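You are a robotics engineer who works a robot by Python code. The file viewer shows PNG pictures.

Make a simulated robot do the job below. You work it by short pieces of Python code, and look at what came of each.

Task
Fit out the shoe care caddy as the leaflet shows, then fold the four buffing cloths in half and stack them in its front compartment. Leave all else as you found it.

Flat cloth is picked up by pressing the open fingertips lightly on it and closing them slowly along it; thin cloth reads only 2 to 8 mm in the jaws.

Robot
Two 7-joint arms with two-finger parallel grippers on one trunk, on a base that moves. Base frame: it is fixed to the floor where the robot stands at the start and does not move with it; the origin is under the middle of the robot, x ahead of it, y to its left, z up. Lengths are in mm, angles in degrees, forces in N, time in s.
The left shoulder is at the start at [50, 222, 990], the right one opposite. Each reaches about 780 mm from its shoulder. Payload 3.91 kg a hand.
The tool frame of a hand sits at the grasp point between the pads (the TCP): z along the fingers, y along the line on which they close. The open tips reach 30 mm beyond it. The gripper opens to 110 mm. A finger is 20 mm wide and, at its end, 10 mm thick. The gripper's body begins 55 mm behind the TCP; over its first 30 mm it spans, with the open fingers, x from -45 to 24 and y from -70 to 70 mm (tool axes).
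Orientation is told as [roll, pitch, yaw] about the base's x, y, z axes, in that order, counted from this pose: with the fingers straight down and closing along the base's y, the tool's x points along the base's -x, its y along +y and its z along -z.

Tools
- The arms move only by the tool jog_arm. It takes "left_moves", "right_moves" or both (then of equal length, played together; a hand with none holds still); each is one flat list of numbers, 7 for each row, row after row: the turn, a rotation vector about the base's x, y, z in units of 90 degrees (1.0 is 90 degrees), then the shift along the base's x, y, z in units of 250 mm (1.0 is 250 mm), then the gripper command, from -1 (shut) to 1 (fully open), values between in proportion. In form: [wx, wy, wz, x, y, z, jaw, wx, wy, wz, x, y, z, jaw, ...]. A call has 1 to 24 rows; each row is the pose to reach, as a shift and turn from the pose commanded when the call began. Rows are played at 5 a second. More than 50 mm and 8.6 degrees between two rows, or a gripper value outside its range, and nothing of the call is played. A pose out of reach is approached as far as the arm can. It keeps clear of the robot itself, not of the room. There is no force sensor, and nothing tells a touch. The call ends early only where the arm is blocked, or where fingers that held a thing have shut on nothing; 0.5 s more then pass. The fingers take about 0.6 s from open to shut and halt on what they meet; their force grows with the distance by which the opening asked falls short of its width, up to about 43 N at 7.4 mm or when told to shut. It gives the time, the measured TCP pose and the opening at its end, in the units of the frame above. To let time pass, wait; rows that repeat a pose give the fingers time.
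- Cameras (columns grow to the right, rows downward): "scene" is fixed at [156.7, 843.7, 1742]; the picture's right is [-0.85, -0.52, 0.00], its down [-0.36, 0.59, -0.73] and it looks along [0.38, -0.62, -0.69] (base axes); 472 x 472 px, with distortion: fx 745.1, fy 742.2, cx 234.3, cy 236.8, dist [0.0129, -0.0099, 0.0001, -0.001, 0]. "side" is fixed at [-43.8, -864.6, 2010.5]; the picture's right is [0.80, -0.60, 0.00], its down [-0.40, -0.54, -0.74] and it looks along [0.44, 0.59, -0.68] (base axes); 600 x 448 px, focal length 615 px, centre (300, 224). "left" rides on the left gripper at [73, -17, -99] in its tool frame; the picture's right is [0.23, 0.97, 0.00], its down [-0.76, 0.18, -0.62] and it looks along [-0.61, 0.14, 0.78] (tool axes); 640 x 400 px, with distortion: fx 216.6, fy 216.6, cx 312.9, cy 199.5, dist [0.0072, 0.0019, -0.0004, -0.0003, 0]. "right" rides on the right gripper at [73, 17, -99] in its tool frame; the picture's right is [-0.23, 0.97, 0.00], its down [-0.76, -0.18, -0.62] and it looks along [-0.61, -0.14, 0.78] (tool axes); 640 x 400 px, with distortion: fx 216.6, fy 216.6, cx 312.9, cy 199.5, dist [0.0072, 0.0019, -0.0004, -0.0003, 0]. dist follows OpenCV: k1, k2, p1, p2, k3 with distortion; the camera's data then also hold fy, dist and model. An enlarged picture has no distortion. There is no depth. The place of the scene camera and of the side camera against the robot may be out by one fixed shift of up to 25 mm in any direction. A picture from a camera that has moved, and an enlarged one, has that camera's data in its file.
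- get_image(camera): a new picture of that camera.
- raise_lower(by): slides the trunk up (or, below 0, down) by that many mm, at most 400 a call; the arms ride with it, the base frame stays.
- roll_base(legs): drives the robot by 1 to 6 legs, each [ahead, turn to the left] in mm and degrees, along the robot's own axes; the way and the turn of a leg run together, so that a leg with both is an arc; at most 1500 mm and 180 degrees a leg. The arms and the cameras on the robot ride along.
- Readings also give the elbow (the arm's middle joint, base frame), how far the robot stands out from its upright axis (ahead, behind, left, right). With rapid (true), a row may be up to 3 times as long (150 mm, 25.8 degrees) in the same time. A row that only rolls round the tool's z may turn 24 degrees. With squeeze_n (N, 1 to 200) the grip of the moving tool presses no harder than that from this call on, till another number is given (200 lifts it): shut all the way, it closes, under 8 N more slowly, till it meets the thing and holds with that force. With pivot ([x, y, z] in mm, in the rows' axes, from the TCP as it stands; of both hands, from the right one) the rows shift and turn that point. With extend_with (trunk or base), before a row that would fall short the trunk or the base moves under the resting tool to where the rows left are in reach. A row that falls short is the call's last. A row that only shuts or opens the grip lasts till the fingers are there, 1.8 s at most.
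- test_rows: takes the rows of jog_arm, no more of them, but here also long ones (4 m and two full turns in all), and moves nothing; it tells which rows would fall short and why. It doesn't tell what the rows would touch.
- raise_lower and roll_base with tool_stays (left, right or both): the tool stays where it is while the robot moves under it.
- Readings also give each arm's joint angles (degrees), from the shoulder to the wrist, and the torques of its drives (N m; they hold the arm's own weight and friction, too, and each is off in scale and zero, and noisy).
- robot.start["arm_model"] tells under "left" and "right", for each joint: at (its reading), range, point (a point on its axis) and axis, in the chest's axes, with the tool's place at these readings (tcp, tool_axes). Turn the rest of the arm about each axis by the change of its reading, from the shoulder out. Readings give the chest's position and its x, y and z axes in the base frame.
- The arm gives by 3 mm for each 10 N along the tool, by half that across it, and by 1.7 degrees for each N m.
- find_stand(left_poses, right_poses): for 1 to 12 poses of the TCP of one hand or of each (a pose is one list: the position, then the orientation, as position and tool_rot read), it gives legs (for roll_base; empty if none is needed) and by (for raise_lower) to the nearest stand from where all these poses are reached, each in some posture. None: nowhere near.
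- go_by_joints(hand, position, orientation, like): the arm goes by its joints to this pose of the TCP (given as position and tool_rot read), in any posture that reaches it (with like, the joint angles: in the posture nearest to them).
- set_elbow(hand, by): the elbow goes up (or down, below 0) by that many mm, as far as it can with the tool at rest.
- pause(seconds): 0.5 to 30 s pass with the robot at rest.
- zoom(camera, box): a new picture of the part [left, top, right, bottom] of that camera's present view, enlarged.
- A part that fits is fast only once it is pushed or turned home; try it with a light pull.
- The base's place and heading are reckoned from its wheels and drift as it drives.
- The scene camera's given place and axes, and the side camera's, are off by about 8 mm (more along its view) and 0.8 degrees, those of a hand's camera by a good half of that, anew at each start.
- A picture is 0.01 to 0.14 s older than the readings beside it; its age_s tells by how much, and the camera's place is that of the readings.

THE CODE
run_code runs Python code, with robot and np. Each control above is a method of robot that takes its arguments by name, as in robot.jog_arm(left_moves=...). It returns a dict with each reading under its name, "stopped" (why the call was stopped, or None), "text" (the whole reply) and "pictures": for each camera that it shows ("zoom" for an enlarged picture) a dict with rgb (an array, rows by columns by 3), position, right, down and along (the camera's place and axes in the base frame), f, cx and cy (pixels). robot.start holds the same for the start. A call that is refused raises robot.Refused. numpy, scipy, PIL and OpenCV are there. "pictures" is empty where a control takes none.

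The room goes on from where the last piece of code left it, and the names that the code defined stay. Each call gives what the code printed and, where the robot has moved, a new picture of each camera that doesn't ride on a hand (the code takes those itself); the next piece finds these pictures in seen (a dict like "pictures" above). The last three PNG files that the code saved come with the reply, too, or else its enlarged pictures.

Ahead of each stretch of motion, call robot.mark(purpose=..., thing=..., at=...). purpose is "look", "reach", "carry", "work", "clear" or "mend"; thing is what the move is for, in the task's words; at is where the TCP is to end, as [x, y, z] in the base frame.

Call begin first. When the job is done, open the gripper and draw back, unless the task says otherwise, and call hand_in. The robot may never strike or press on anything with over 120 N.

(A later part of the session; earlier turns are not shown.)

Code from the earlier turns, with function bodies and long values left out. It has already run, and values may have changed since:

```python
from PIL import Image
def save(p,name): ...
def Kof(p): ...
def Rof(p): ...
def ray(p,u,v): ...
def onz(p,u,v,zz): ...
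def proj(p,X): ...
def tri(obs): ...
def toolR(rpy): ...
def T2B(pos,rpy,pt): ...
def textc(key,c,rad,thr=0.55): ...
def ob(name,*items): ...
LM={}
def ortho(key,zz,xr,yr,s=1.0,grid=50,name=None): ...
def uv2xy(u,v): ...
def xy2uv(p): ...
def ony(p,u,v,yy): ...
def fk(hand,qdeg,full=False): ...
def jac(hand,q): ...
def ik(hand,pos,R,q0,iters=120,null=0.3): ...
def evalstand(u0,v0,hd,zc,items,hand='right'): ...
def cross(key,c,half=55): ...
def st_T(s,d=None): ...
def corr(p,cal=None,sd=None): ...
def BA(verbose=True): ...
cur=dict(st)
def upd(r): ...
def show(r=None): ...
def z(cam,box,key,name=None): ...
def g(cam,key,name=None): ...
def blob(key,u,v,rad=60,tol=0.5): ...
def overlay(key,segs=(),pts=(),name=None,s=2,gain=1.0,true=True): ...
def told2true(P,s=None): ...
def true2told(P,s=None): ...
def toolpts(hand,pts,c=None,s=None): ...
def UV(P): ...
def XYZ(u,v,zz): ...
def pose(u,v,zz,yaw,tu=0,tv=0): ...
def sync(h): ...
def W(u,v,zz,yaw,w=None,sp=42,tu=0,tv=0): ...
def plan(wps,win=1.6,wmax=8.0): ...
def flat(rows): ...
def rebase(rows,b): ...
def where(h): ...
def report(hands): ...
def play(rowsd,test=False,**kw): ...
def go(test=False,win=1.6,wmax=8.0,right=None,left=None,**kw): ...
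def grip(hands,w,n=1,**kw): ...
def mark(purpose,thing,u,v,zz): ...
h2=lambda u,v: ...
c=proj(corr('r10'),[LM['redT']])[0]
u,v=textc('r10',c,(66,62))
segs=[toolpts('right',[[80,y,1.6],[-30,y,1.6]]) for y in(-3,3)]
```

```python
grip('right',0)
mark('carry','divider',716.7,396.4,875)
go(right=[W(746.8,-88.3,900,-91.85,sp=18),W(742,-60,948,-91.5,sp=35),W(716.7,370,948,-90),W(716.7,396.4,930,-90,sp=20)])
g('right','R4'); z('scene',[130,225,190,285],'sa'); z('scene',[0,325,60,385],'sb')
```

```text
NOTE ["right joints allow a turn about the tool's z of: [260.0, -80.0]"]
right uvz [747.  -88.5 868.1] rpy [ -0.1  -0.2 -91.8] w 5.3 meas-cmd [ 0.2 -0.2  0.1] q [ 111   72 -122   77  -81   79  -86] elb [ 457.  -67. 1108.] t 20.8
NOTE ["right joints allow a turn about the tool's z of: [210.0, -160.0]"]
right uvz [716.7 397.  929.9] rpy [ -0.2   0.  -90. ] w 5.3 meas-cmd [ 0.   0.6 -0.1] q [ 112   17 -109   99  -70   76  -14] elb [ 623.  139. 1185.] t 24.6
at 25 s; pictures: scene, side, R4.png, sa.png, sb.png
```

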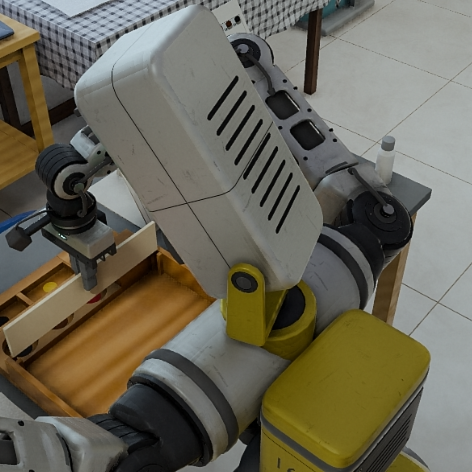

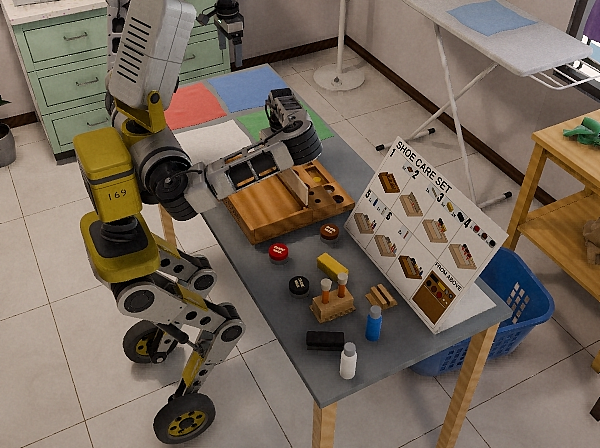

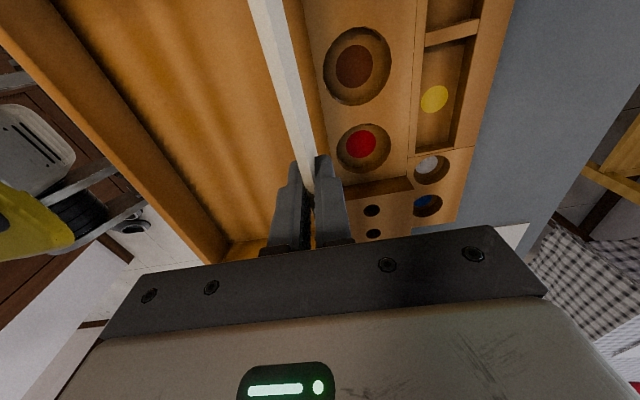

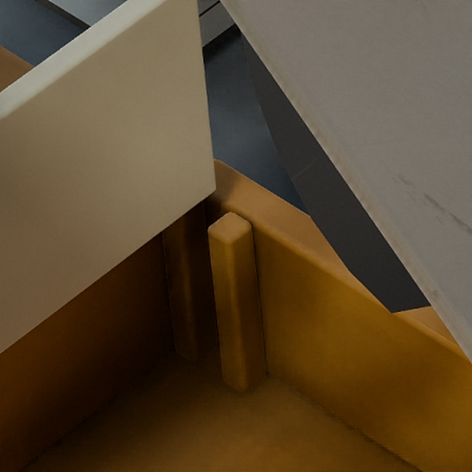

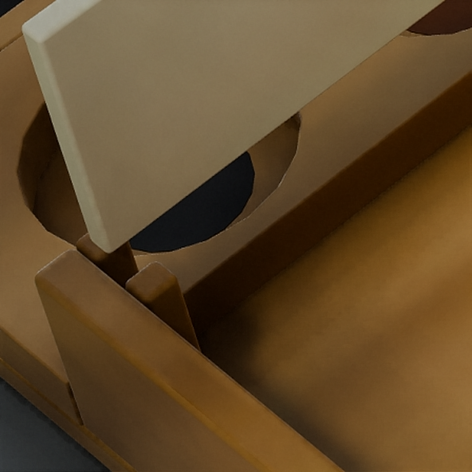

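```python
z('side',[285,180,335,218],'da'); z('left',[150,35,240,91],'la'); z('right',[300,90,480,250],'r13')
def box(u0,u1,v0,v1,z0,z1):
    c=lambda u,v,zz:XYZ(u,v,zz)
    return [[c(u0,v0,zz),c(u1,v0,zz),c(u1,v1,zz),c(u0,v1,zz),c(u0,v0,zz)] for zz in(z0,z1)]+[[c(u,v,z0),c(u,v,z1)] for u in(u0,u1) for v in(v0,v1)]
segs=box(713.7,719.7,397.2-148.4,397.2+148.4,866,928)
pts=[LM[n] for n in('pRf','pRb','pLf','pLb')]
a=overlay('sa',segs,pts,gain=1.6,s=2); b=overlay('sb',segs,pts,gain=1.6,s=2)
def cat(ims,name,vert=False):
    if vert: I=Image.new('RGB',(max(i.width for i in ims),sum(i.height for i in ims)))
    else: I=Image.new('RGB',(sum(i.width for i in ims),max(i.height for i in ims)))
    o=0
    for i in ims:
        I.paste(i,(0,o) if vert else (o,0)); o+=i.height if vert else i.width
    I.save(name)
cat([a.crop((200,100,800,900)),b.crop((0,0,600,800))],'a.png')
overlay('da',segs,pts,name='b.png',gain=1.5); overlay('la',segs,pts,name='c.png',gain=1.3)
```

```text
at 25 s; pictures: a.png, b.png, c.png
```

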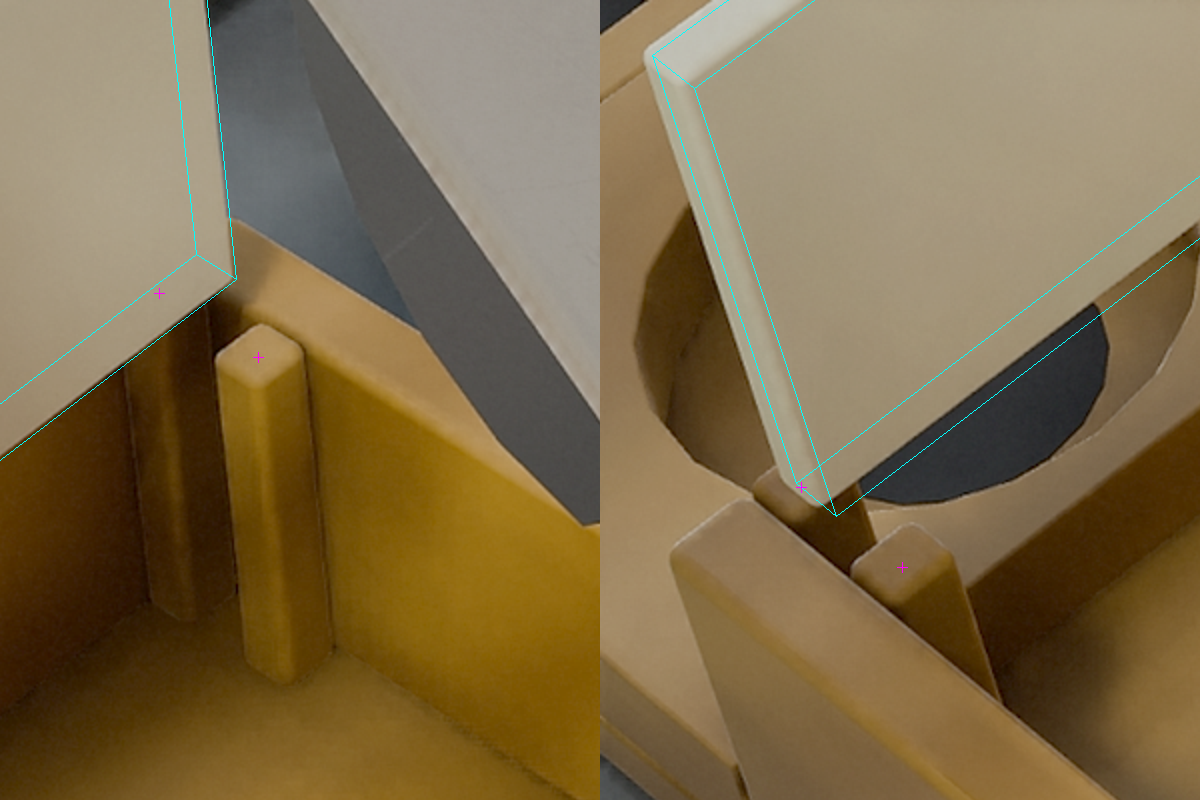

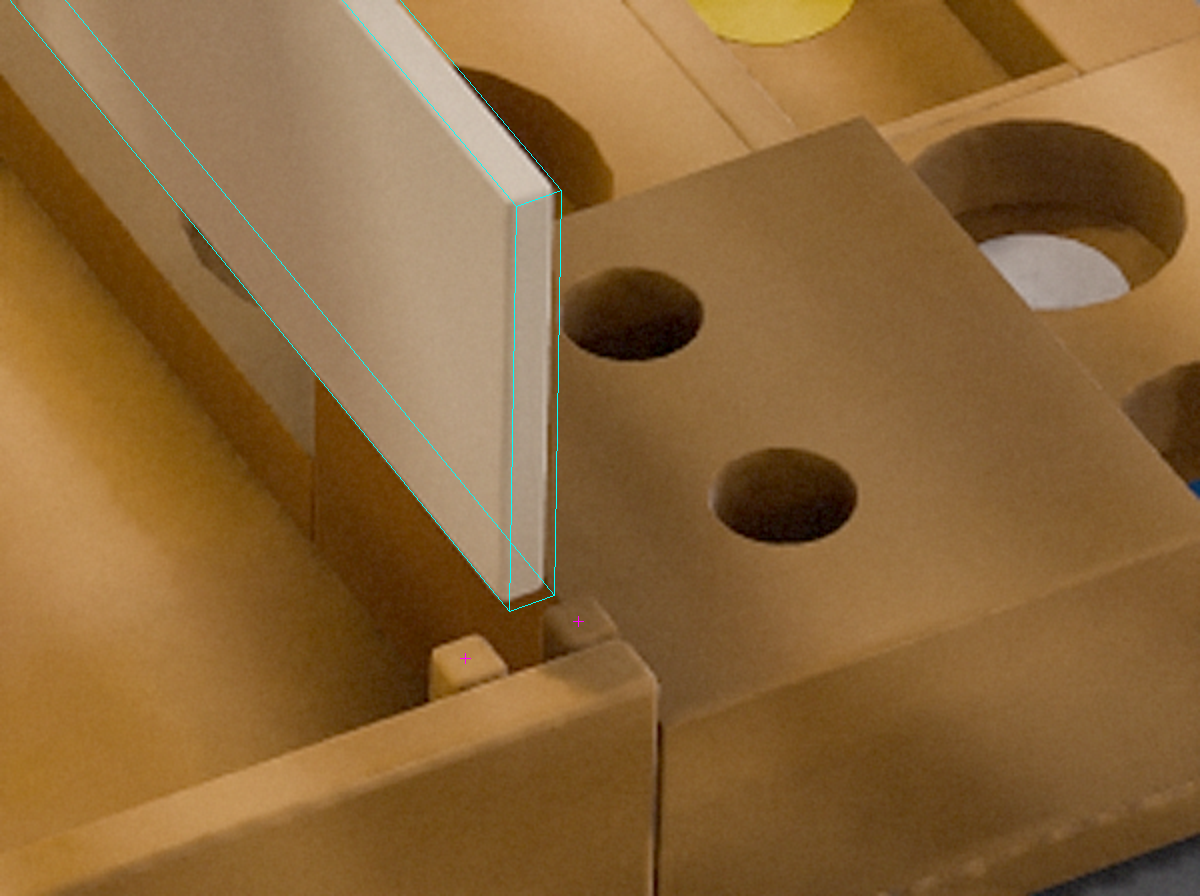

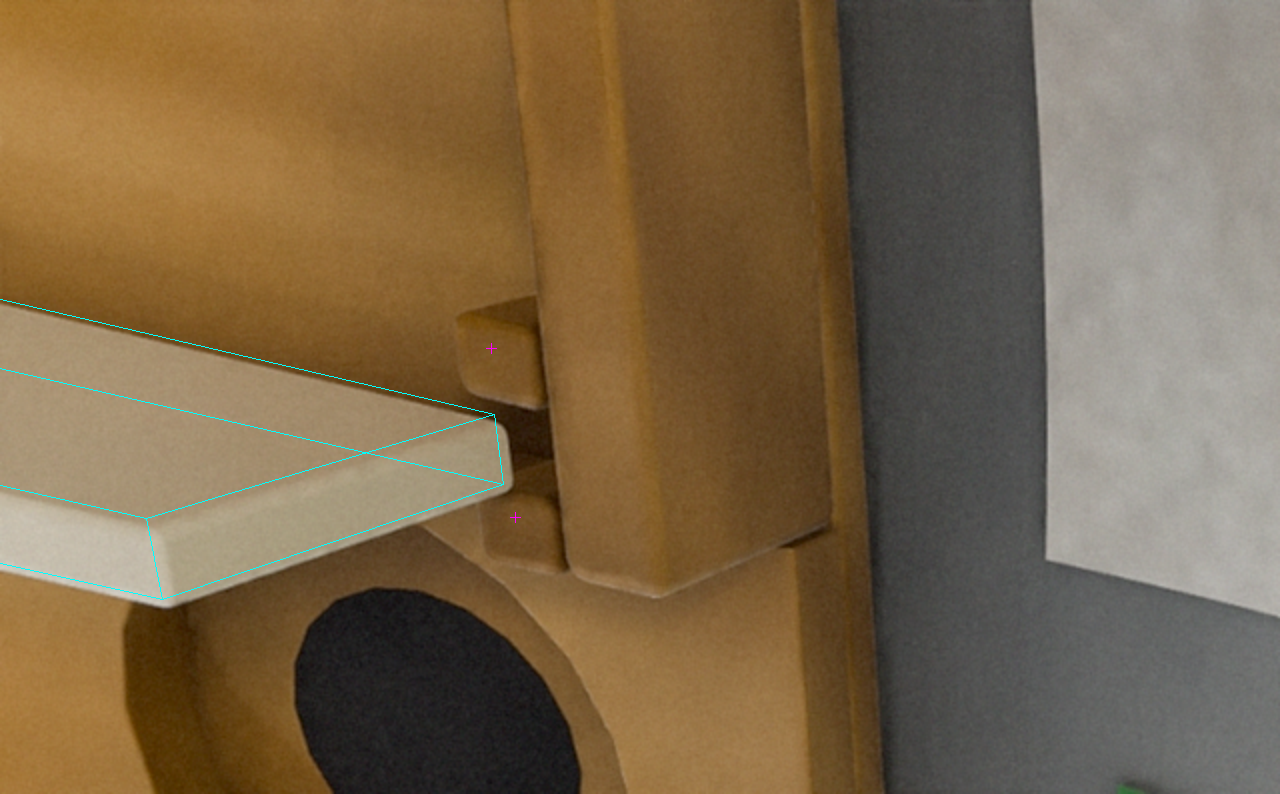

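```python
go(right=[W(716.6,395.4,925,-90,sp=6),W(716.6,395.4,912,-90,sp=7),W(716.6,395.4,874,-90,sp=13)],win=1.2)
print(cur['right_joint torques'])
z('scene',[130,225,190,285],'sa'); z('scene',[0,325,60,385],'sb')
segs=box(713.7,719.7,248,546,811,873)
a=overlay('sa',segs,pts,gain=1.6,s=1); b=overlay('sb',segs,pts,gain=1.6,s=1); cat([a,b],'a.png')
```

```text
NOTE ["right joints allow a turn about the tool's z of: [210.0, -160.0]"]
right uvz [716.9 396.  893.2] rpy [  0.3   0.5 -90. ] w 5.5 meas-cmd [ 0.3  0.6 19.2] q [ 108   17 -111  100  -75   72  -13] elb [ 630.  140. 1165.] t 26.4
[-2.9, -1.44, -4.06, -0.16, -0.09, -1.17, -0.08]
at 26 s; pictures: scene, side, sa.png, sb.png, a.png
```

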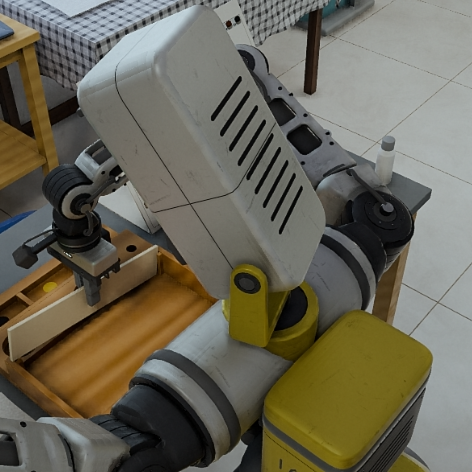

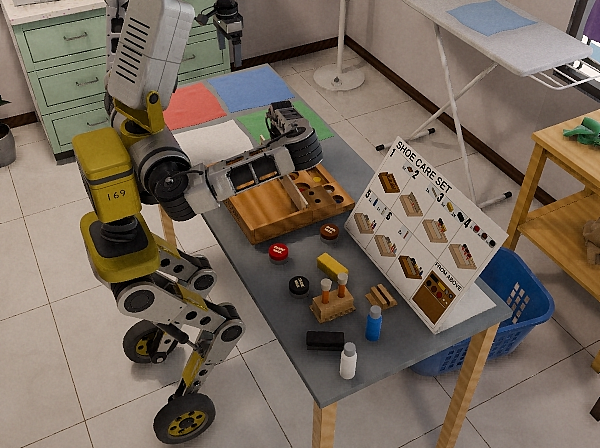

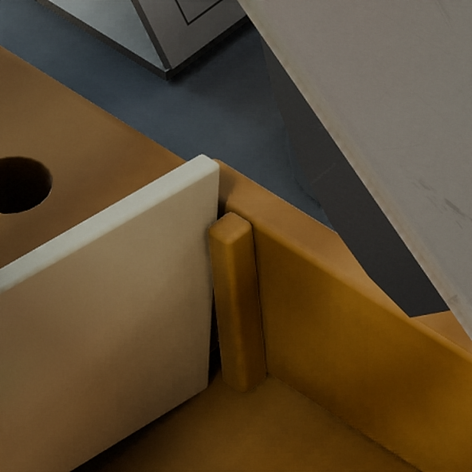

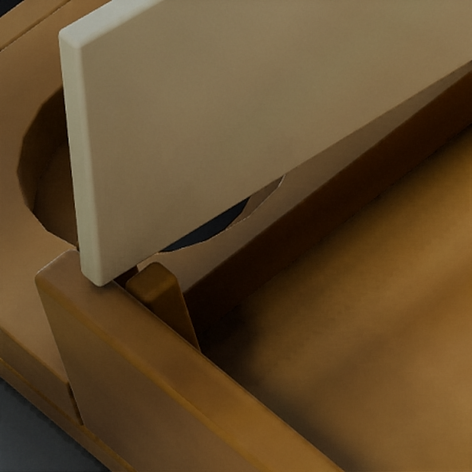

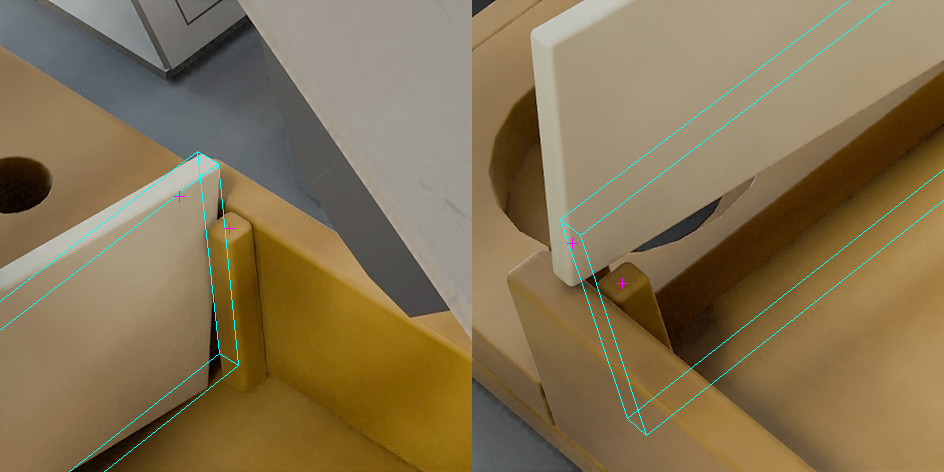

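```python
z('side',[285,180,335,218],'db'); z('left',[150,35,240,91],'lb'); g('right','R5'); z('scene',[0,225,190,385],'sc')
overlay('db',[],pts,name='a.png',gain=1.5); overlay('lb',[],pts,name='b.png',gain=1.3); overlay('sc',[],pts,name='c.png',gain=1.5)
def onu(key,u,v,uu):
    o,r=ray(corr(key),u,v); o=UV(o); r=UV(r); return o+r*(uu-o[0])/r[0]
def onv(key,u,v,vv):
    o,r=ray(corr(key),u,v); o=UV(o); r=UV(r); return o+r*(vv-o[1])/r[1]
def onzz(key,u,v,zz): return UV(onz(corr(key),u,v,zz))
print('left wall inner',[onzz('la',*h2(*p),859.3) for p in[(512,30),(536,296),(549,405),(567,572)]])
print('left posts',[onzz('la',*h2(*p),859.3) for p in[(456,314),(466,392),(480,495),(490,565)]])
print('right',[onzz('s1',*p,858.8) for p in[(346,153),(386,184),(440,222)]],[onzz('d2',*p,858.8) for p in[(277,365),(250,375),(100,430)]])
```

```text
left wall inner [array([682.58, 548.51, 859.3 ]), array([703.93, 547.84, 859.3 ]), array([713.18, 547.85, 859.3 ]), array([728.09, 547.68, 859.3 ])]
left posts [array([707.12, 540.03, 859.3 ]), array([713.75, 540.  , 859.3 ]), array([722.77, 540.04, 859.3 ]), array([729.08, 540.11, 859.3 ])]
right [array([727.65, 245.57, 858.8 ]), array([705.43, 247.81, 858.8 ]), array([677.41, 249.37, 858.8 ])] [array([727.12, 246.38, 858.8 ]), array([711.25, 246.08, 858.8 ]), array([625.18, 244.83, 858.8 ])]
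at 26 s; pictures: a.png, b.png, c.png
```

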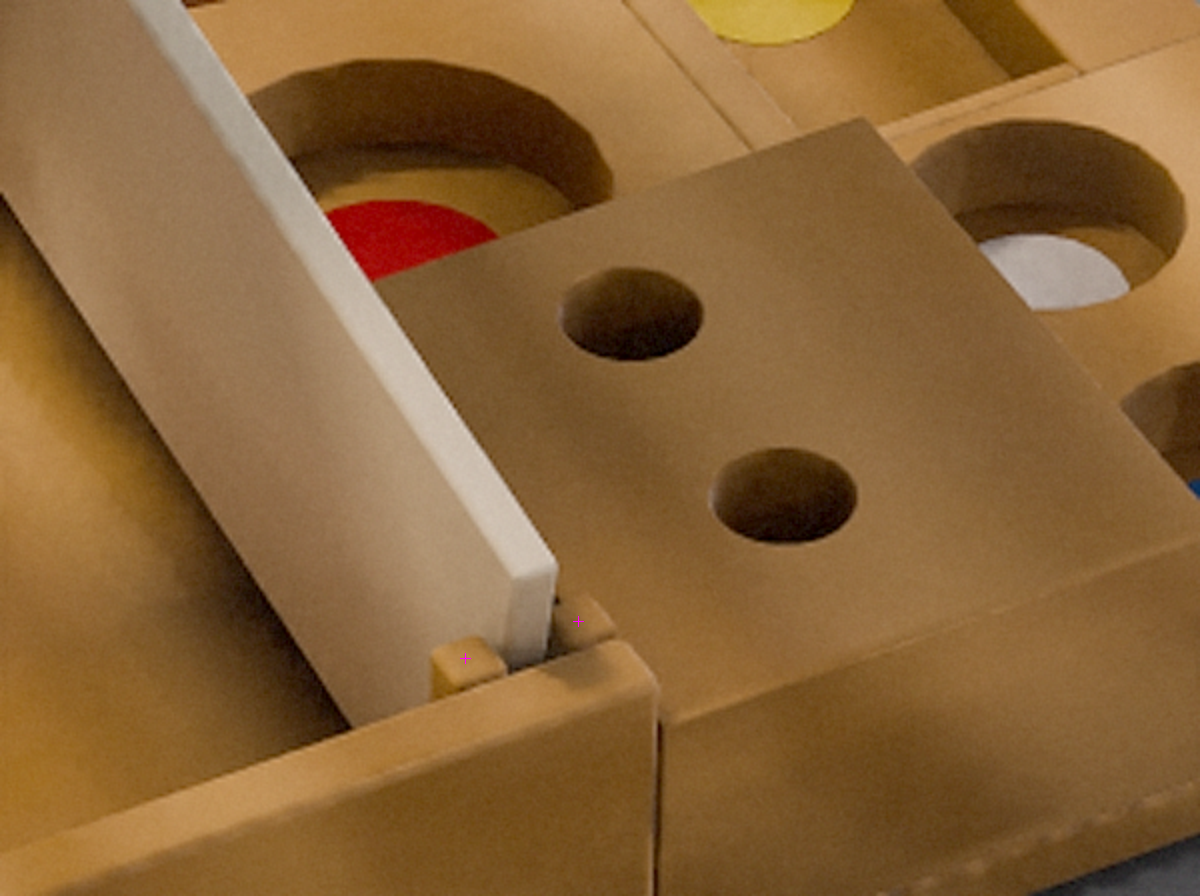

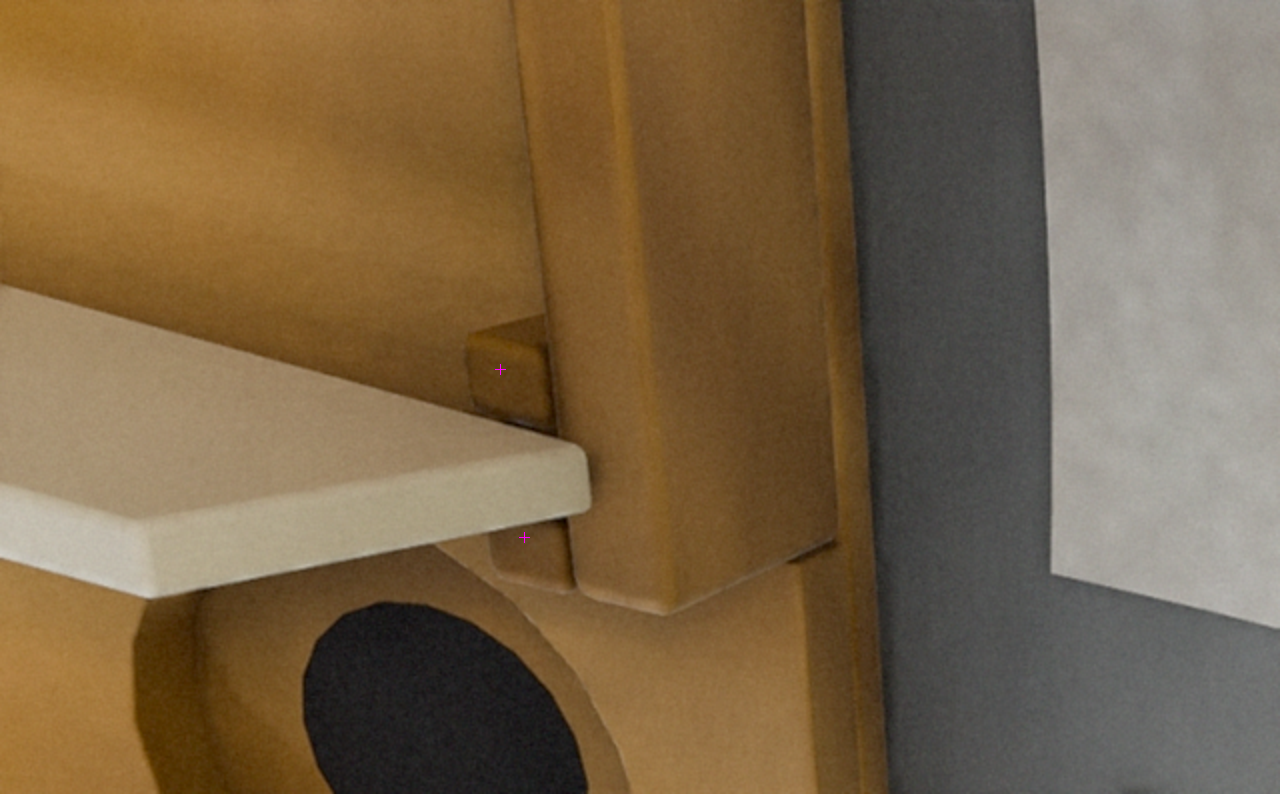

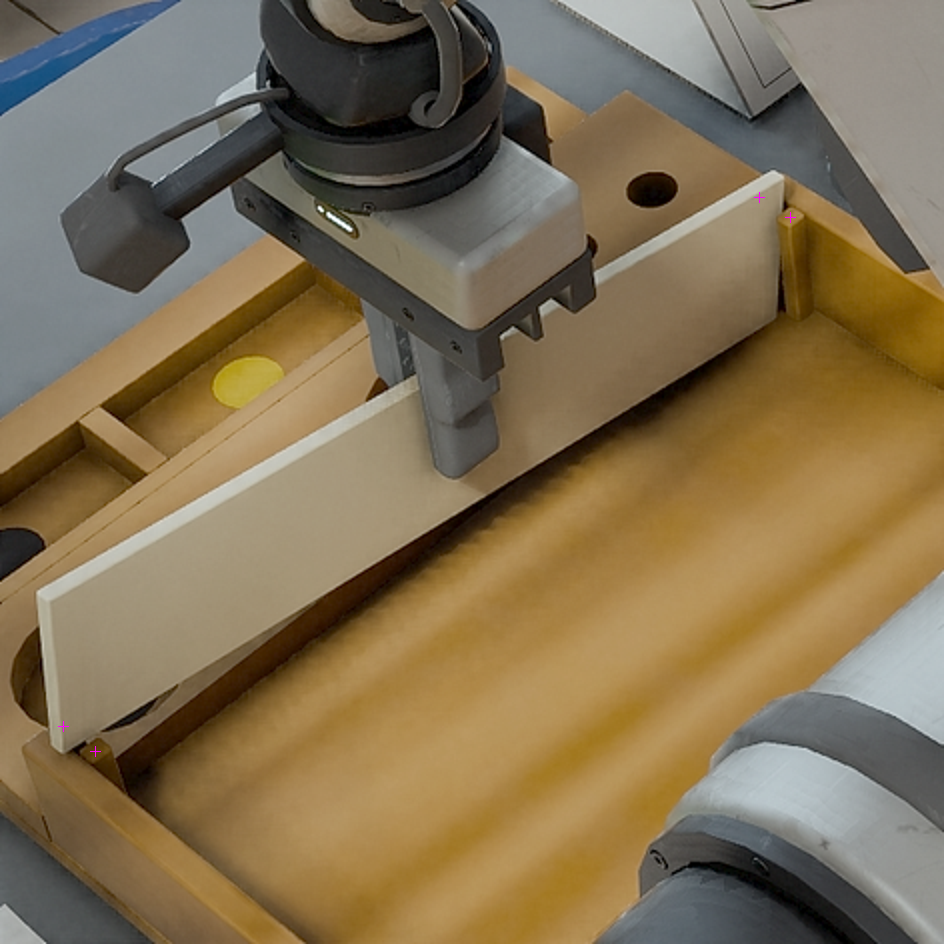

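```python
print(cur['chest position'],cur['chest axes'],cur['left_position'],cur['robot x, y, heading'])
ob('pLf',('la',*h2(500,361),1.5),('sb',151,284,1.5)); ob('pLb',('la',*h2(523,528),2)); ob('pRf',('sa',230,228,1.5),('da',*h2(468,661),2)); ob('pRb',('da',*h2(578,622),2))
for n,k in[('dotR','r13'),('dotY','r13')]:
    c=proj(corr(k),[LM[n]])[0]; b=blob(k,c[0],c[1],rad=90) if 0 else None; print(n,c)
overlay('r13',pts=[LM[n] for n in('dotR','dotY','h1','h2','seam1','seam2','bBL','bFL','cBR','bBR')],name='a.png',gain=1.5)
for k,p in[('sb',(78,47)),('sb',(103,287)),('sa',(219,166)),('sa',(207,388))]: print(k,onu(k,*p,714))
print('side',onu('db',*h2(514,579),714),'left',onzz('lb',*h2(585,447),859.3),onzz('lb',*h2(591,508),859.3))
```

```text
[364.3, 384.9, 1080.7] [[0.9873, -0.1587, 0.003], [0.1587, 0.9873, 0.0005], [-0.003, 0.0, 1.0]] [806.8, 625.5, 1120.6] [365.6, 383.8, -9.1]
dotR [247.13 131.76]
dotY [429.04  20.03]
sb [714.   540.11 921.86]
sb [714.   550.   861.38]
sa [714.   247.52 871.81]
sa [714.   257.66 811.39]
side [714.   248.36 871.3 ] left [714.56 550.29 859.3 ] [720.  550.2 859.3]
at 26 s; pictures: a.png
```

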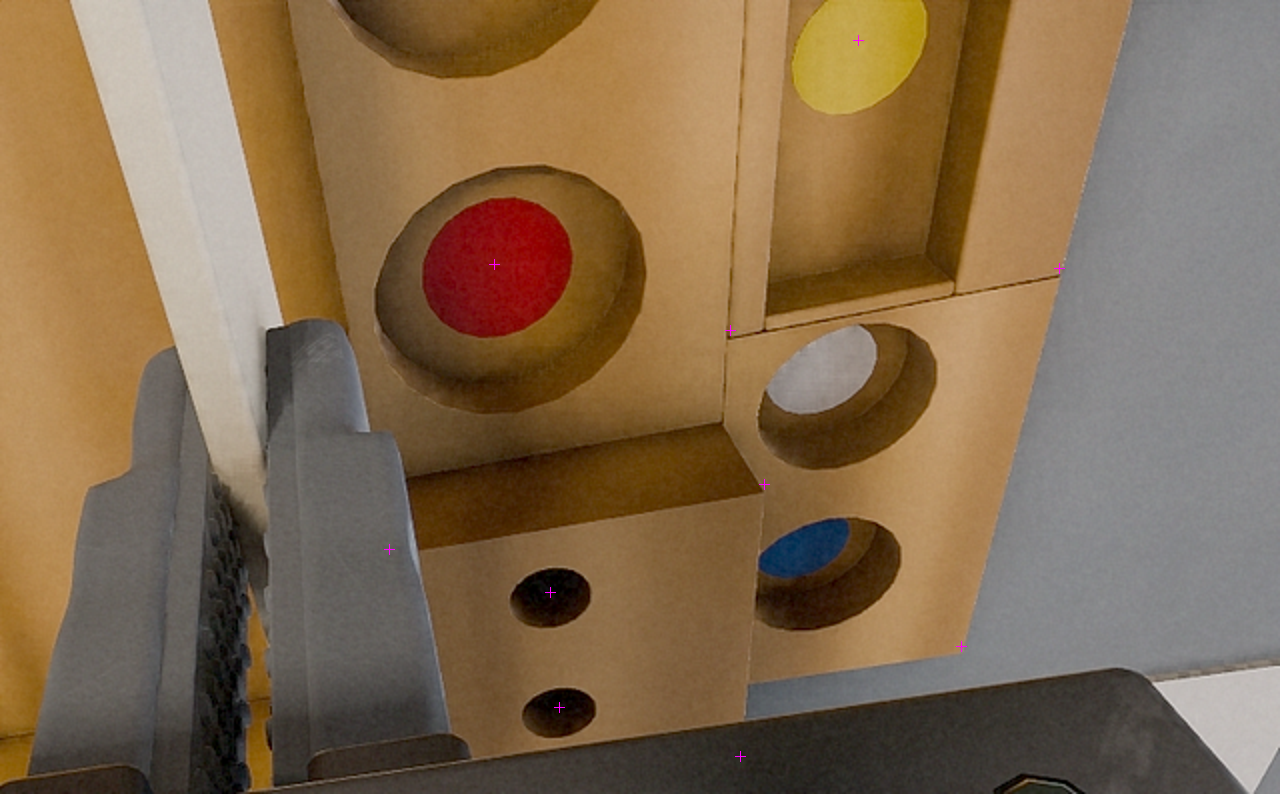

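```python
for n,p in dict(dotR=(497,267),h1=(551,597),h2=(559,712),seam1=(728,337),seam2=(1058,277),bBL=(763,491),cBR=(964,654)).items(): ob(n,('r13',*h2(*p),1.2))
BA(['pRf','pRb','pLf','pLb','dotR','dotB','dotK','dotY','dotK2','h1','h2','dvLt','dvRt'])
P,e=where('right'); print(P,e)
C=np.array([550.3,860.0]); rel=P[1:]-C
def rot2(v,a): a=np.radians(a); return np.array([v[0]*np.cos(a)-v[1]*np.sin(a),v[0]*np.sin(a)+v[1]*np.cos(a)])
phi=-6.7; tgt=np.array([544.8,863.0])+rot2(rel,phi); print(tgt)
mark('mend','divider',717.2,tgt[0],tgt[1])
go(right=[W(716.9,P[1],P[2]+1,-90,sp=12),W(717.2,tgt[0],tgt[1],-90.1,sp=6,tu=phi+0.3)],wmax=2.5,win=1.2)
print(cur['right_joint torques'],cur['chest position'])
z('side',[285,180,335,218],'db'); z('left',[150,35,240,91],'lb');z('scene',[130,225,190,285],'sa'); z('scene',[0,325,60,385],'sb')
pts=[LM[n] for n in('pRf','pRb','pLf','pLb')]
overlay('db',[],pts,name='a.png',gain=1.5,s=1); overlay('lb',[],pts,name='b.png',gain=1.3); cat([overlay('sa',[],pts,gain=1.6,s=1),overlay('sb',[],pts,gain=1.6,s=1)],'c.png')
```

```text
scene [-0.28  0.2  -0.12  1.59 -0.51  7.83] +- [0.13 0.11 0.11 2.39 2.75 2.15]
side [ 0.57 -0.31  0.29  5.6  10.93  8.57] +- [0.1  0.12 0.15 3.32 3.02 3.  ]
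left [ 0.14  0.25 -0.39 -3.19 -4.76 -0.68] +- [0.13 0.12 0.11 1.21 1.18 1.23]
right [ 0.47 -0.41  0.16 -0.72 -1.63 -0.93] +- [0.14 0.09 0.09 0.78 0.87 1.14]
stand 1 [  2.07 -11.9    0.27] +- [0.87 0.92 0.11]
shift [ 2.03 -6.65 -7.99] rms 0.4978283234976767
  big dau1 r1 [0.53 5.18]
h1 uvz [759.76 303.98 852.66] [0.92 1.   1.39]
h2 uvz [759.73 265.9  852.4 ] [0.92 0.99 1.44]
dvLt uvz [750.66  60.12 867.43] [0.99 0.94 1.79]
dvRt uvz [ 741.06 -235.48  867.51] [1.33 1.52 2.13]
dotR uvz [759.52 363.95 812.96] [1.   1.11 1.64]
dotB uvz [760.18 435.71 812.71] [1.11 1.1  1.63]
dotK uvz [760.57 508.09 812.23] [1.28 1.11 1.61]
dotY uvz [830.   393.47 812.49] [1.07 1.07 1.43]
dotK2 uvz [830.65 493.61 813.03] [1.19 1.15 1.46]
pRf uvz [708.14 250.17 859.64] [0.81 0.85 1.32]
pRb uvz [723.14 250.18 859.64] [0.86 0.9  1.37]
pLf uvz [709.11 541.91 859.06] [1.23 1.09 1.49]
pLb uvz [723.69 542.31 859.4 ] [1.26 1.13 1.61]
[716.19 395.45 893.2 ] [  0.3    0.5  -90.03]
[394.88 914.04]
NOTE ["right joints allow a turn about the tool's z of: [210.0, -160.0]"]
right uvz [717.2 394.4 914.4] rpy [ -0.1  -6.2 -89.9] w 5.3 meas-cmd [-0.  -0.5  0.4] q [ 112   13 -112   97  -71   78  -14] elb [ 628.  161. 1185.] t 28.0
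[11.86, 3.12, 5.19, -2.79, 0.23, 0.02, -0.12] [366.7, 384.9, 1079.7]
at 28 s; pictures: scene, side, a.png, b.png, c.png
```

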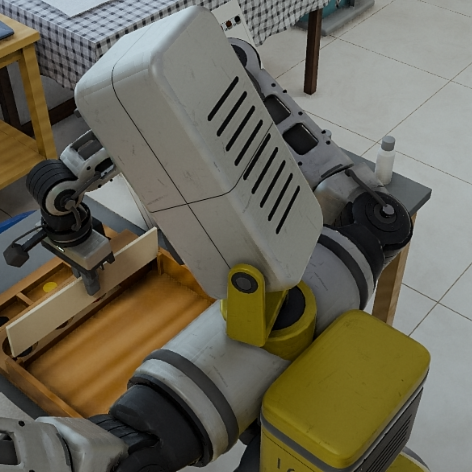

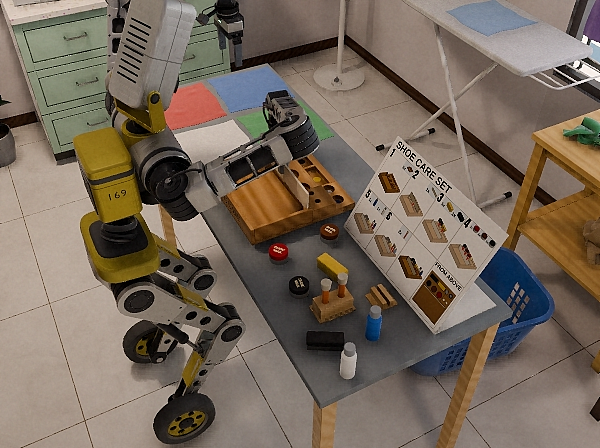

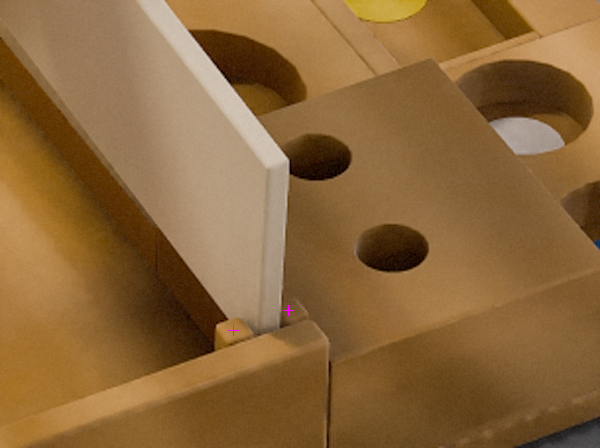

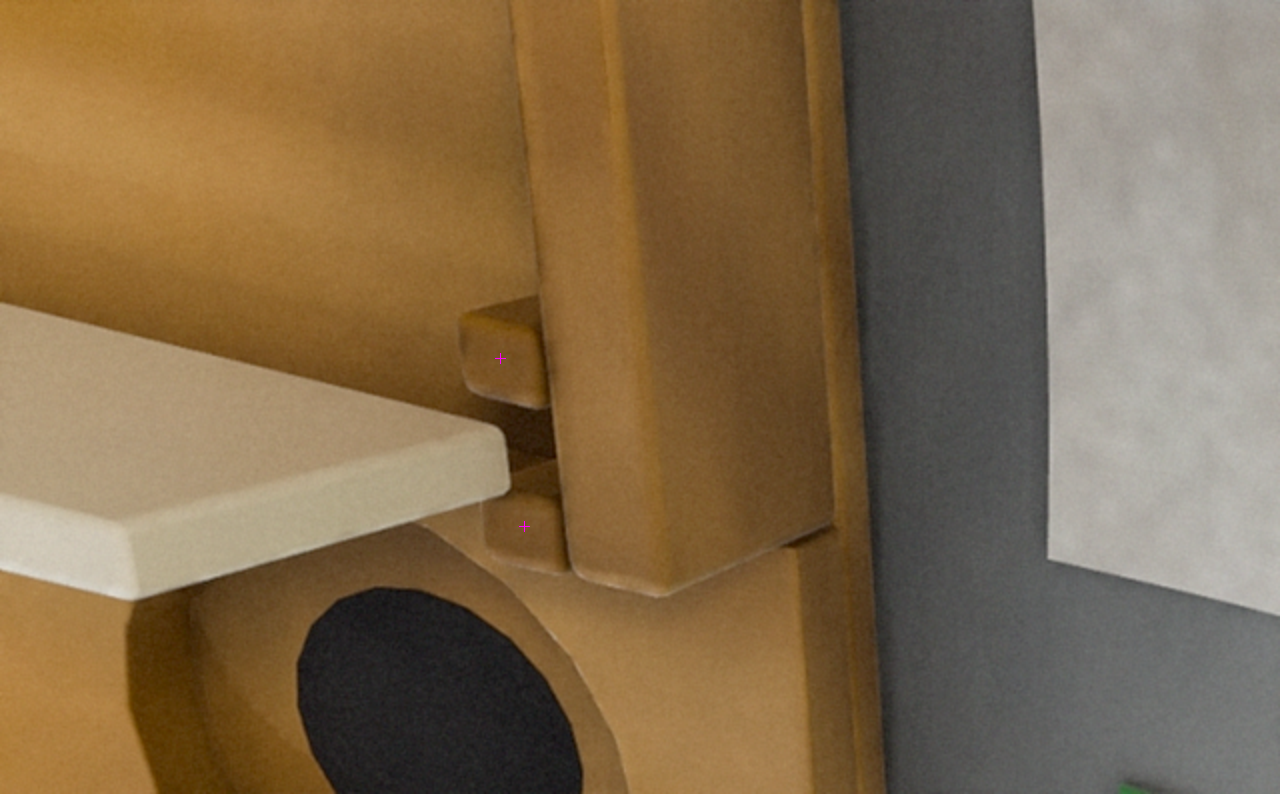

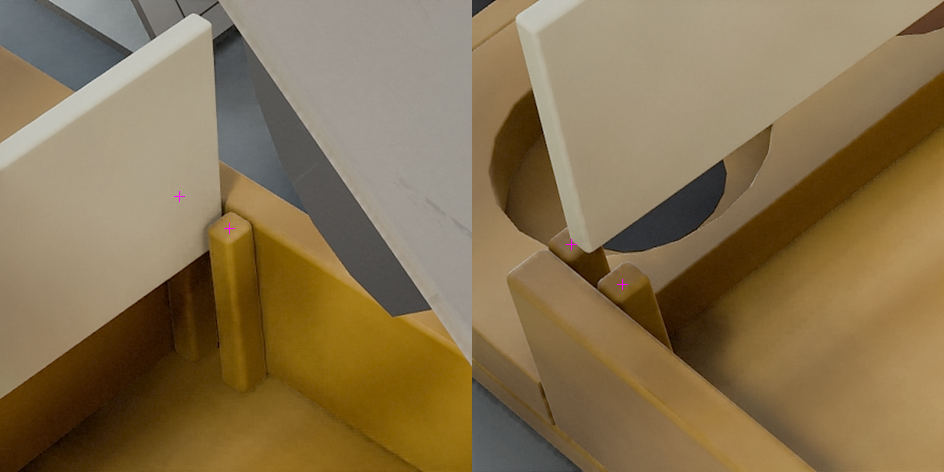

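```python
X,e=tri([(corr('lb'),*h2(504,426)),(corr('sb'),118,252)]); print('corner',UV(X),e)
X,e=tri([(corr('lb'),*h2(126,526)),(corr('sb'),63,33)]); print('top corner',UV(X),e)
zc=UV(tri([(corr('lb'),*h2(504,426)),(corr('sb'),118,252)])[0])[2]
print('divider end',[onzz('lb',*h2(*p),zc) for p in[(504,425),(511,493)]])
print('post edges/wall',[onzz('lb',*h2(*p),859.3) for p in[(550,409),(556,487),(540,330),(566,560)]])
print('right top',UV(tri([(corr('db'),267,168),(corr('sa'),211,26)])[0]))
```

```text
corner [713.39 544.46 866.92] [0.55 0.55]
top corner [714.05 540.88 926.45] [0.38 0.38]
divider end [array([713.15, 545.07, 866.92]), array([719.06, 544.92, 866.92])]
post edges/wall [array([712.46, 546.19, 859.3 ]), array([719.38, 545.87, 859.3 ]), array([705.72, 546.13, 859.3 ]), array([725.94, 546.01, 859.3 ])]
right top [713.42 244.9  911.63]
at 28 s; pictures: none, as the robot has not moved
```

```python
mark('carry','divider',717.3,397.2,867)
go(right=[W(717.35,397.1,899.3,-90.1,sp=5,tu=-9.4)],wmax=1.5,win=1.0)
print(cur['right_joint torques'])
z('left',[150,35,240,91],'lb');z('scene',[130,225,190,285],'sa'); z('scene',[0,325,60,385],'sb')
overlay('lb',[],pts,name='b.png',gain=1.3,s=1); cat([overlay('sa',[],pts,gain=1.6,s=1),overlay('sb',[],pts,gain=1.6,s=1)],'c.png')
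```

```text
NOTE ["right joints allow a turn about the tool's z of: [210.0, -160.0]"]
right uvz [717.4 396.9 899.7] rpy [  0.2  -9.3 -90.1] w 5.3 meas-cmd [ 0.  -0.2  0.4] q [ 111   10 -113   95  -72   79  -12] elb [ 632.  176. 1180.] t 29.2
[11.48, 2.24, 5.18, -2.65, 0.1, 0.02, -0.04]
at 29 s; pictures: scene, side, sb.png, b.png, c.png
```

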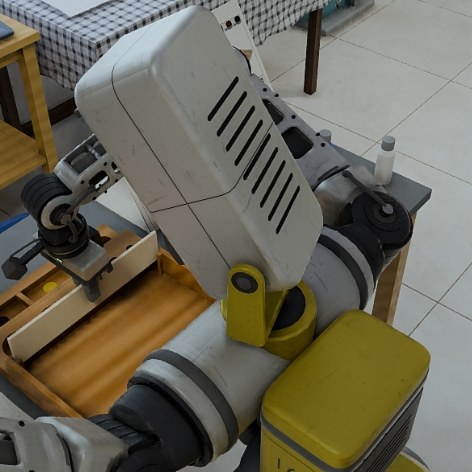

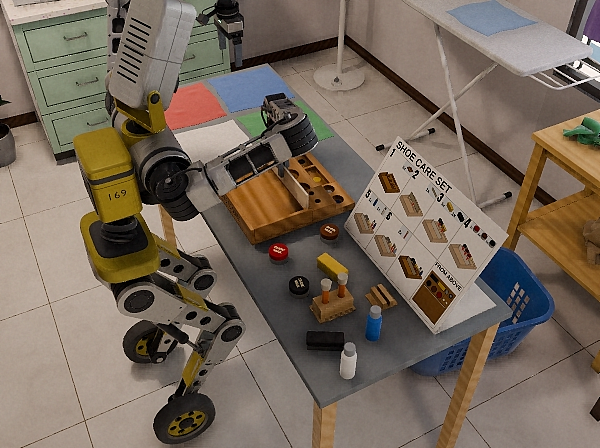

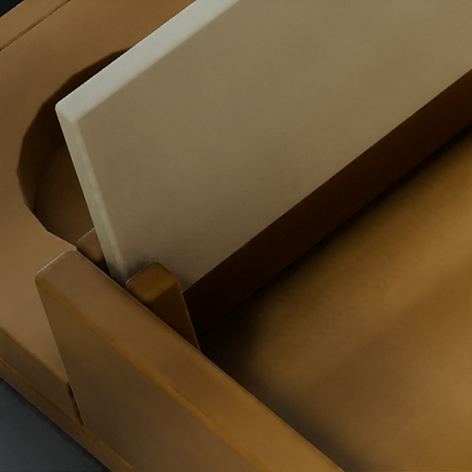

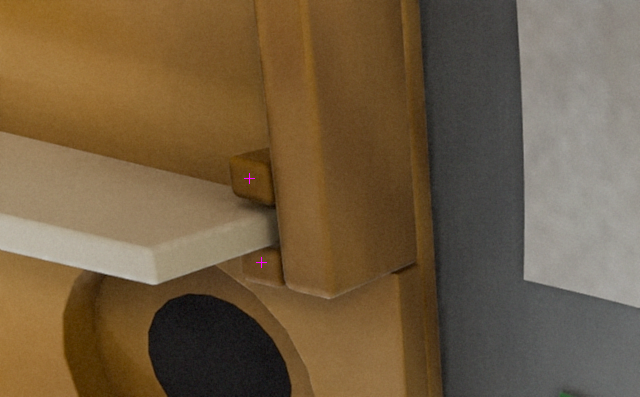

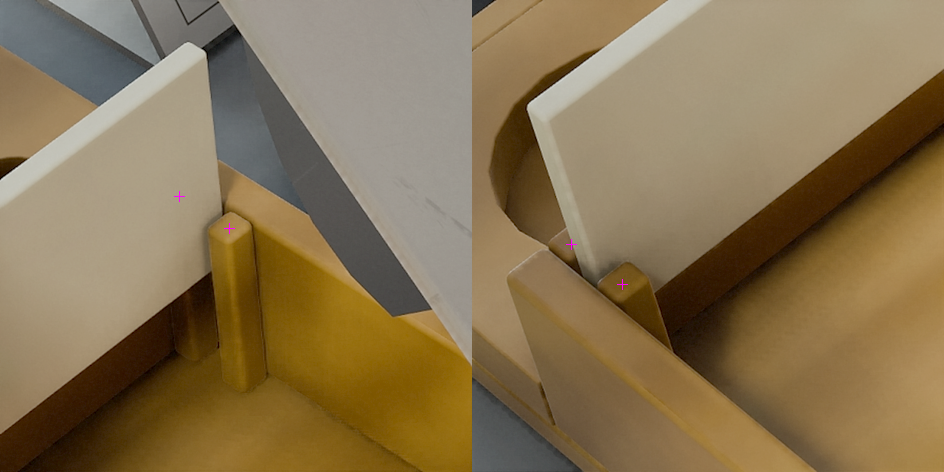

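```python
go(right=[W(717.35,397.1,872,-90.1,sp=12,tu=-9.4),W(717.35,397.1,862,-90.1,sp=5,tu=-9.4)],win=1.0)
print(cur['right_joint torques'])
z('left',[150,35,240,91],'lb');z('scene',[130,225,190,285],'sa'); z('scene',[0,325,60,385],'sb')
segs=box(713.1,719.1,247.2,545.2,812,874)
cat([overlay('sa',segs,pts,gain=1.6,s=1),overlay('sb',segs,pts,gain=1.6,s=1)],'c.png')
```

```text
NOTE ["right joints allow a turn about the tool's z of: [200.0, -160.0]"]
right uvz [717.3 396.8 868.5] rpy [  0.3  -9.3 -90.1] w 5.3 meas-cmd [-0.1 -0.3  6.5] q [ 108    9 -115   95  -75   76  -11] elb [ 639.  179. 1163.] t 30.5
[6.5, 1.28, 2.39, -1.93, -0.04, -0.79, -0.11]
at 31 s; pictures: scene, side, sa.png, sb.png, c.png
```

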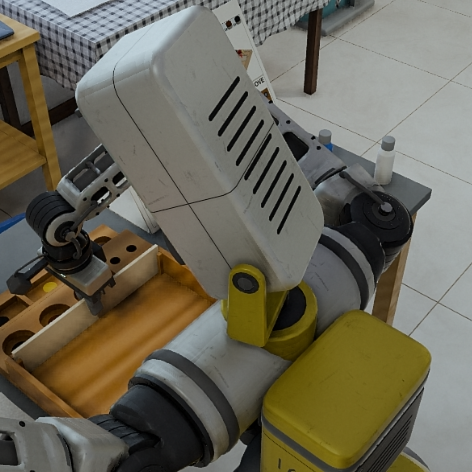

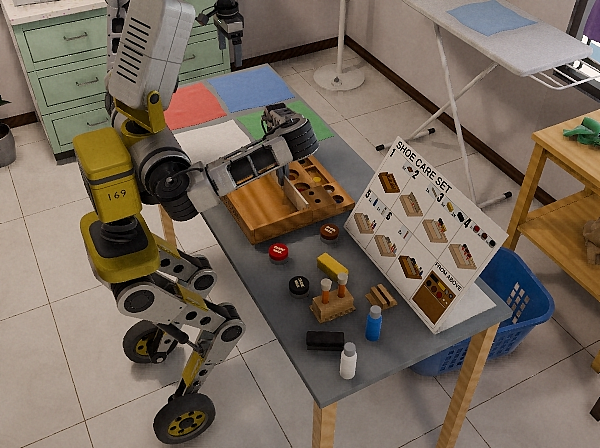

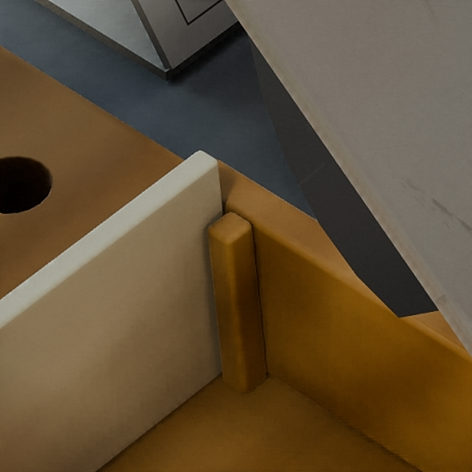

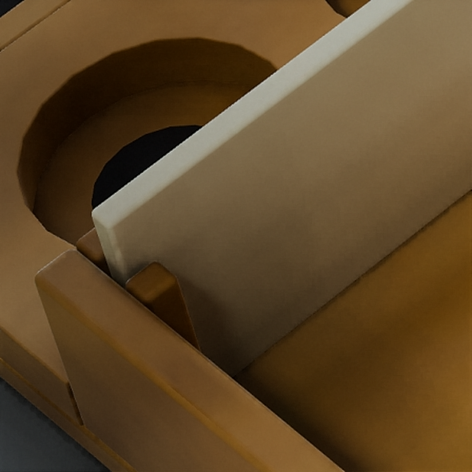

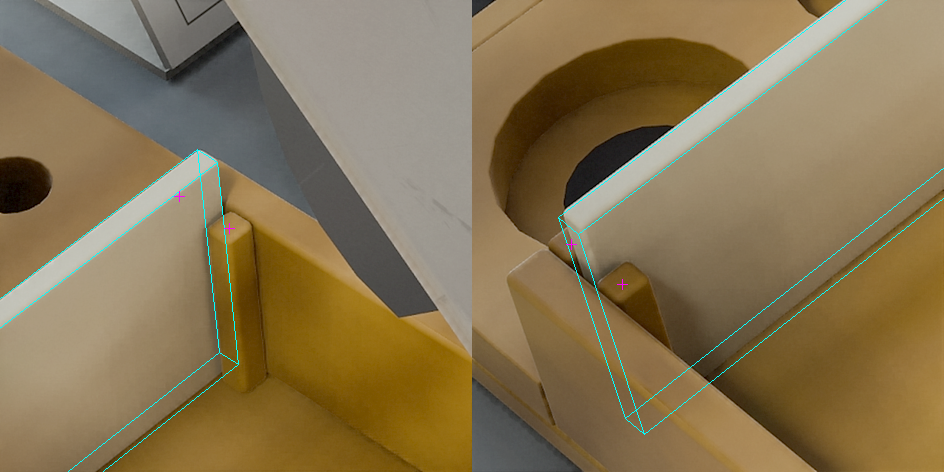

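```python
print('bottom edge',onu('sa',221,373,713.1),onu('sa',100,469,713.1),onu('sb',238,377,713.1),onu('sb',470,190,713.1))
print('post foot',onu('sa',240,392,704.7),'wall/floor',onv('sa',268,375,246.2))
z('scene',[20,320,70,370],'sd'); 
for k,ps in dict(r5=[(85,313),(240,277),(250,336),(104,365),(255,276),(416,240),(417,302),(264,334)],r13=[h2(764,331),h2(953,295)],l5=[(30,203),(225,243),(240,306),(243,247),(417,283),(422,343),(256,309)]).items():
    print(k,[onzz(k,*p,826.5).round(1) for p in ps])
print('dots',UV(LM['dotY']),UV(LM['dotK2']),UV(LM['seam1']),UV(LM['seam2']),UV(LM['yelb']),UV(LM['yelb2']))
def drawbox(cu,cv,ang,L,Wd,z0,z1):
    c,s=np.cos(np.radians(ang)),np.sin(np.radians(ang)); P=[(cu+a*c-b*s,cv+a*s+b*c) for a,b in[(-Wd/2,-L/2),(Wd/2,-L/2),(Wd/2,L/2),(-Wd/2,L/2),(-Wd/2,-L/2)]]
    return [[XYZ(*p,zz) for p in P] for zz in(z0,z1)]+[[XYZ(*p,z0),XYZ(*p,z1)] for p in P[:4]]
print('yellow top',[onzz('r8',*h2(*p),834).round(1) for p in[(416,168),(570,58),(842,494),(710,574)]])
print('black top',[onzz('d3',*p,834).round(1) for p in[(84,53),(271,59),(272,122),(83,114)]],[onzz('d3',*p,801).round(1) for p in[(87,150),(268,156)]])
overlay('r8',drawbox(680.5,46,12,92,34,817,834),name='a.png',gain=1.3)
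overlay('sd',[],name='b.png',gain=1.8)
```

```text
bottom edge [713.1  252.58 813.64] [713.1  290.05 813.52] [713.1  529.09 813.59] [713.1  470.79 814.57]
post foot [704.7  255.09 815.2 ] wall/floor [704.94 246.2  813.33]
r5 [array([811.4, 346.8, 826.5]), array([810.4, 439.6, 826.5]), array([848.5, 438.9, 826.5]), array([847.4, 347.5, 826.5]), array([811.8, 448. , 826.5]), array([811.6, 537.9, 826.5]), array([849.2, 537.4, 826.5]), array([849.1, 447.3, 826.5])]
r13 [array([811.1, 344.5, 826.5]), array([848. , 344.5, 826.5])]
l5 [array([811.4, 345.2, 826.5]), array([811.8, 440.2, 826.5]), array([848. , 439.1, 826.5]), array([812. , 449.2, 826.5]), array([812.5, 540.4, 826.5]), array([849.4, 539.7, 826.5]), array([848. , 447.7, 826.5])]
dots [830.   393.47 812.49] [830.65 493.61 813.03] [804.14 345.06 826.89] [867.91 344.33 826.55] [658.12  87.36 801.8 ] [686.36  92.82 802.28]
yellow top [array([657.5,  87.6, 834. ]), array([690.1,  95.8, 834. ]), array([709.6,  12.6, 834. ]), array([677.6,   2.9, 834. ])]
black top [array([ 522. , -104.8,  834. ]), array([ 597.7, -148.7,  834. ]), array([ 579.6, -179.4,  834. ]), array([ 505. , -134.9,  834. ])] [array([ 508.7, -133. ,  801. ]), array([ 582. , -175.5,  801. ])]
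at 31 s; pictures: sd.png, a.png, b.png
```

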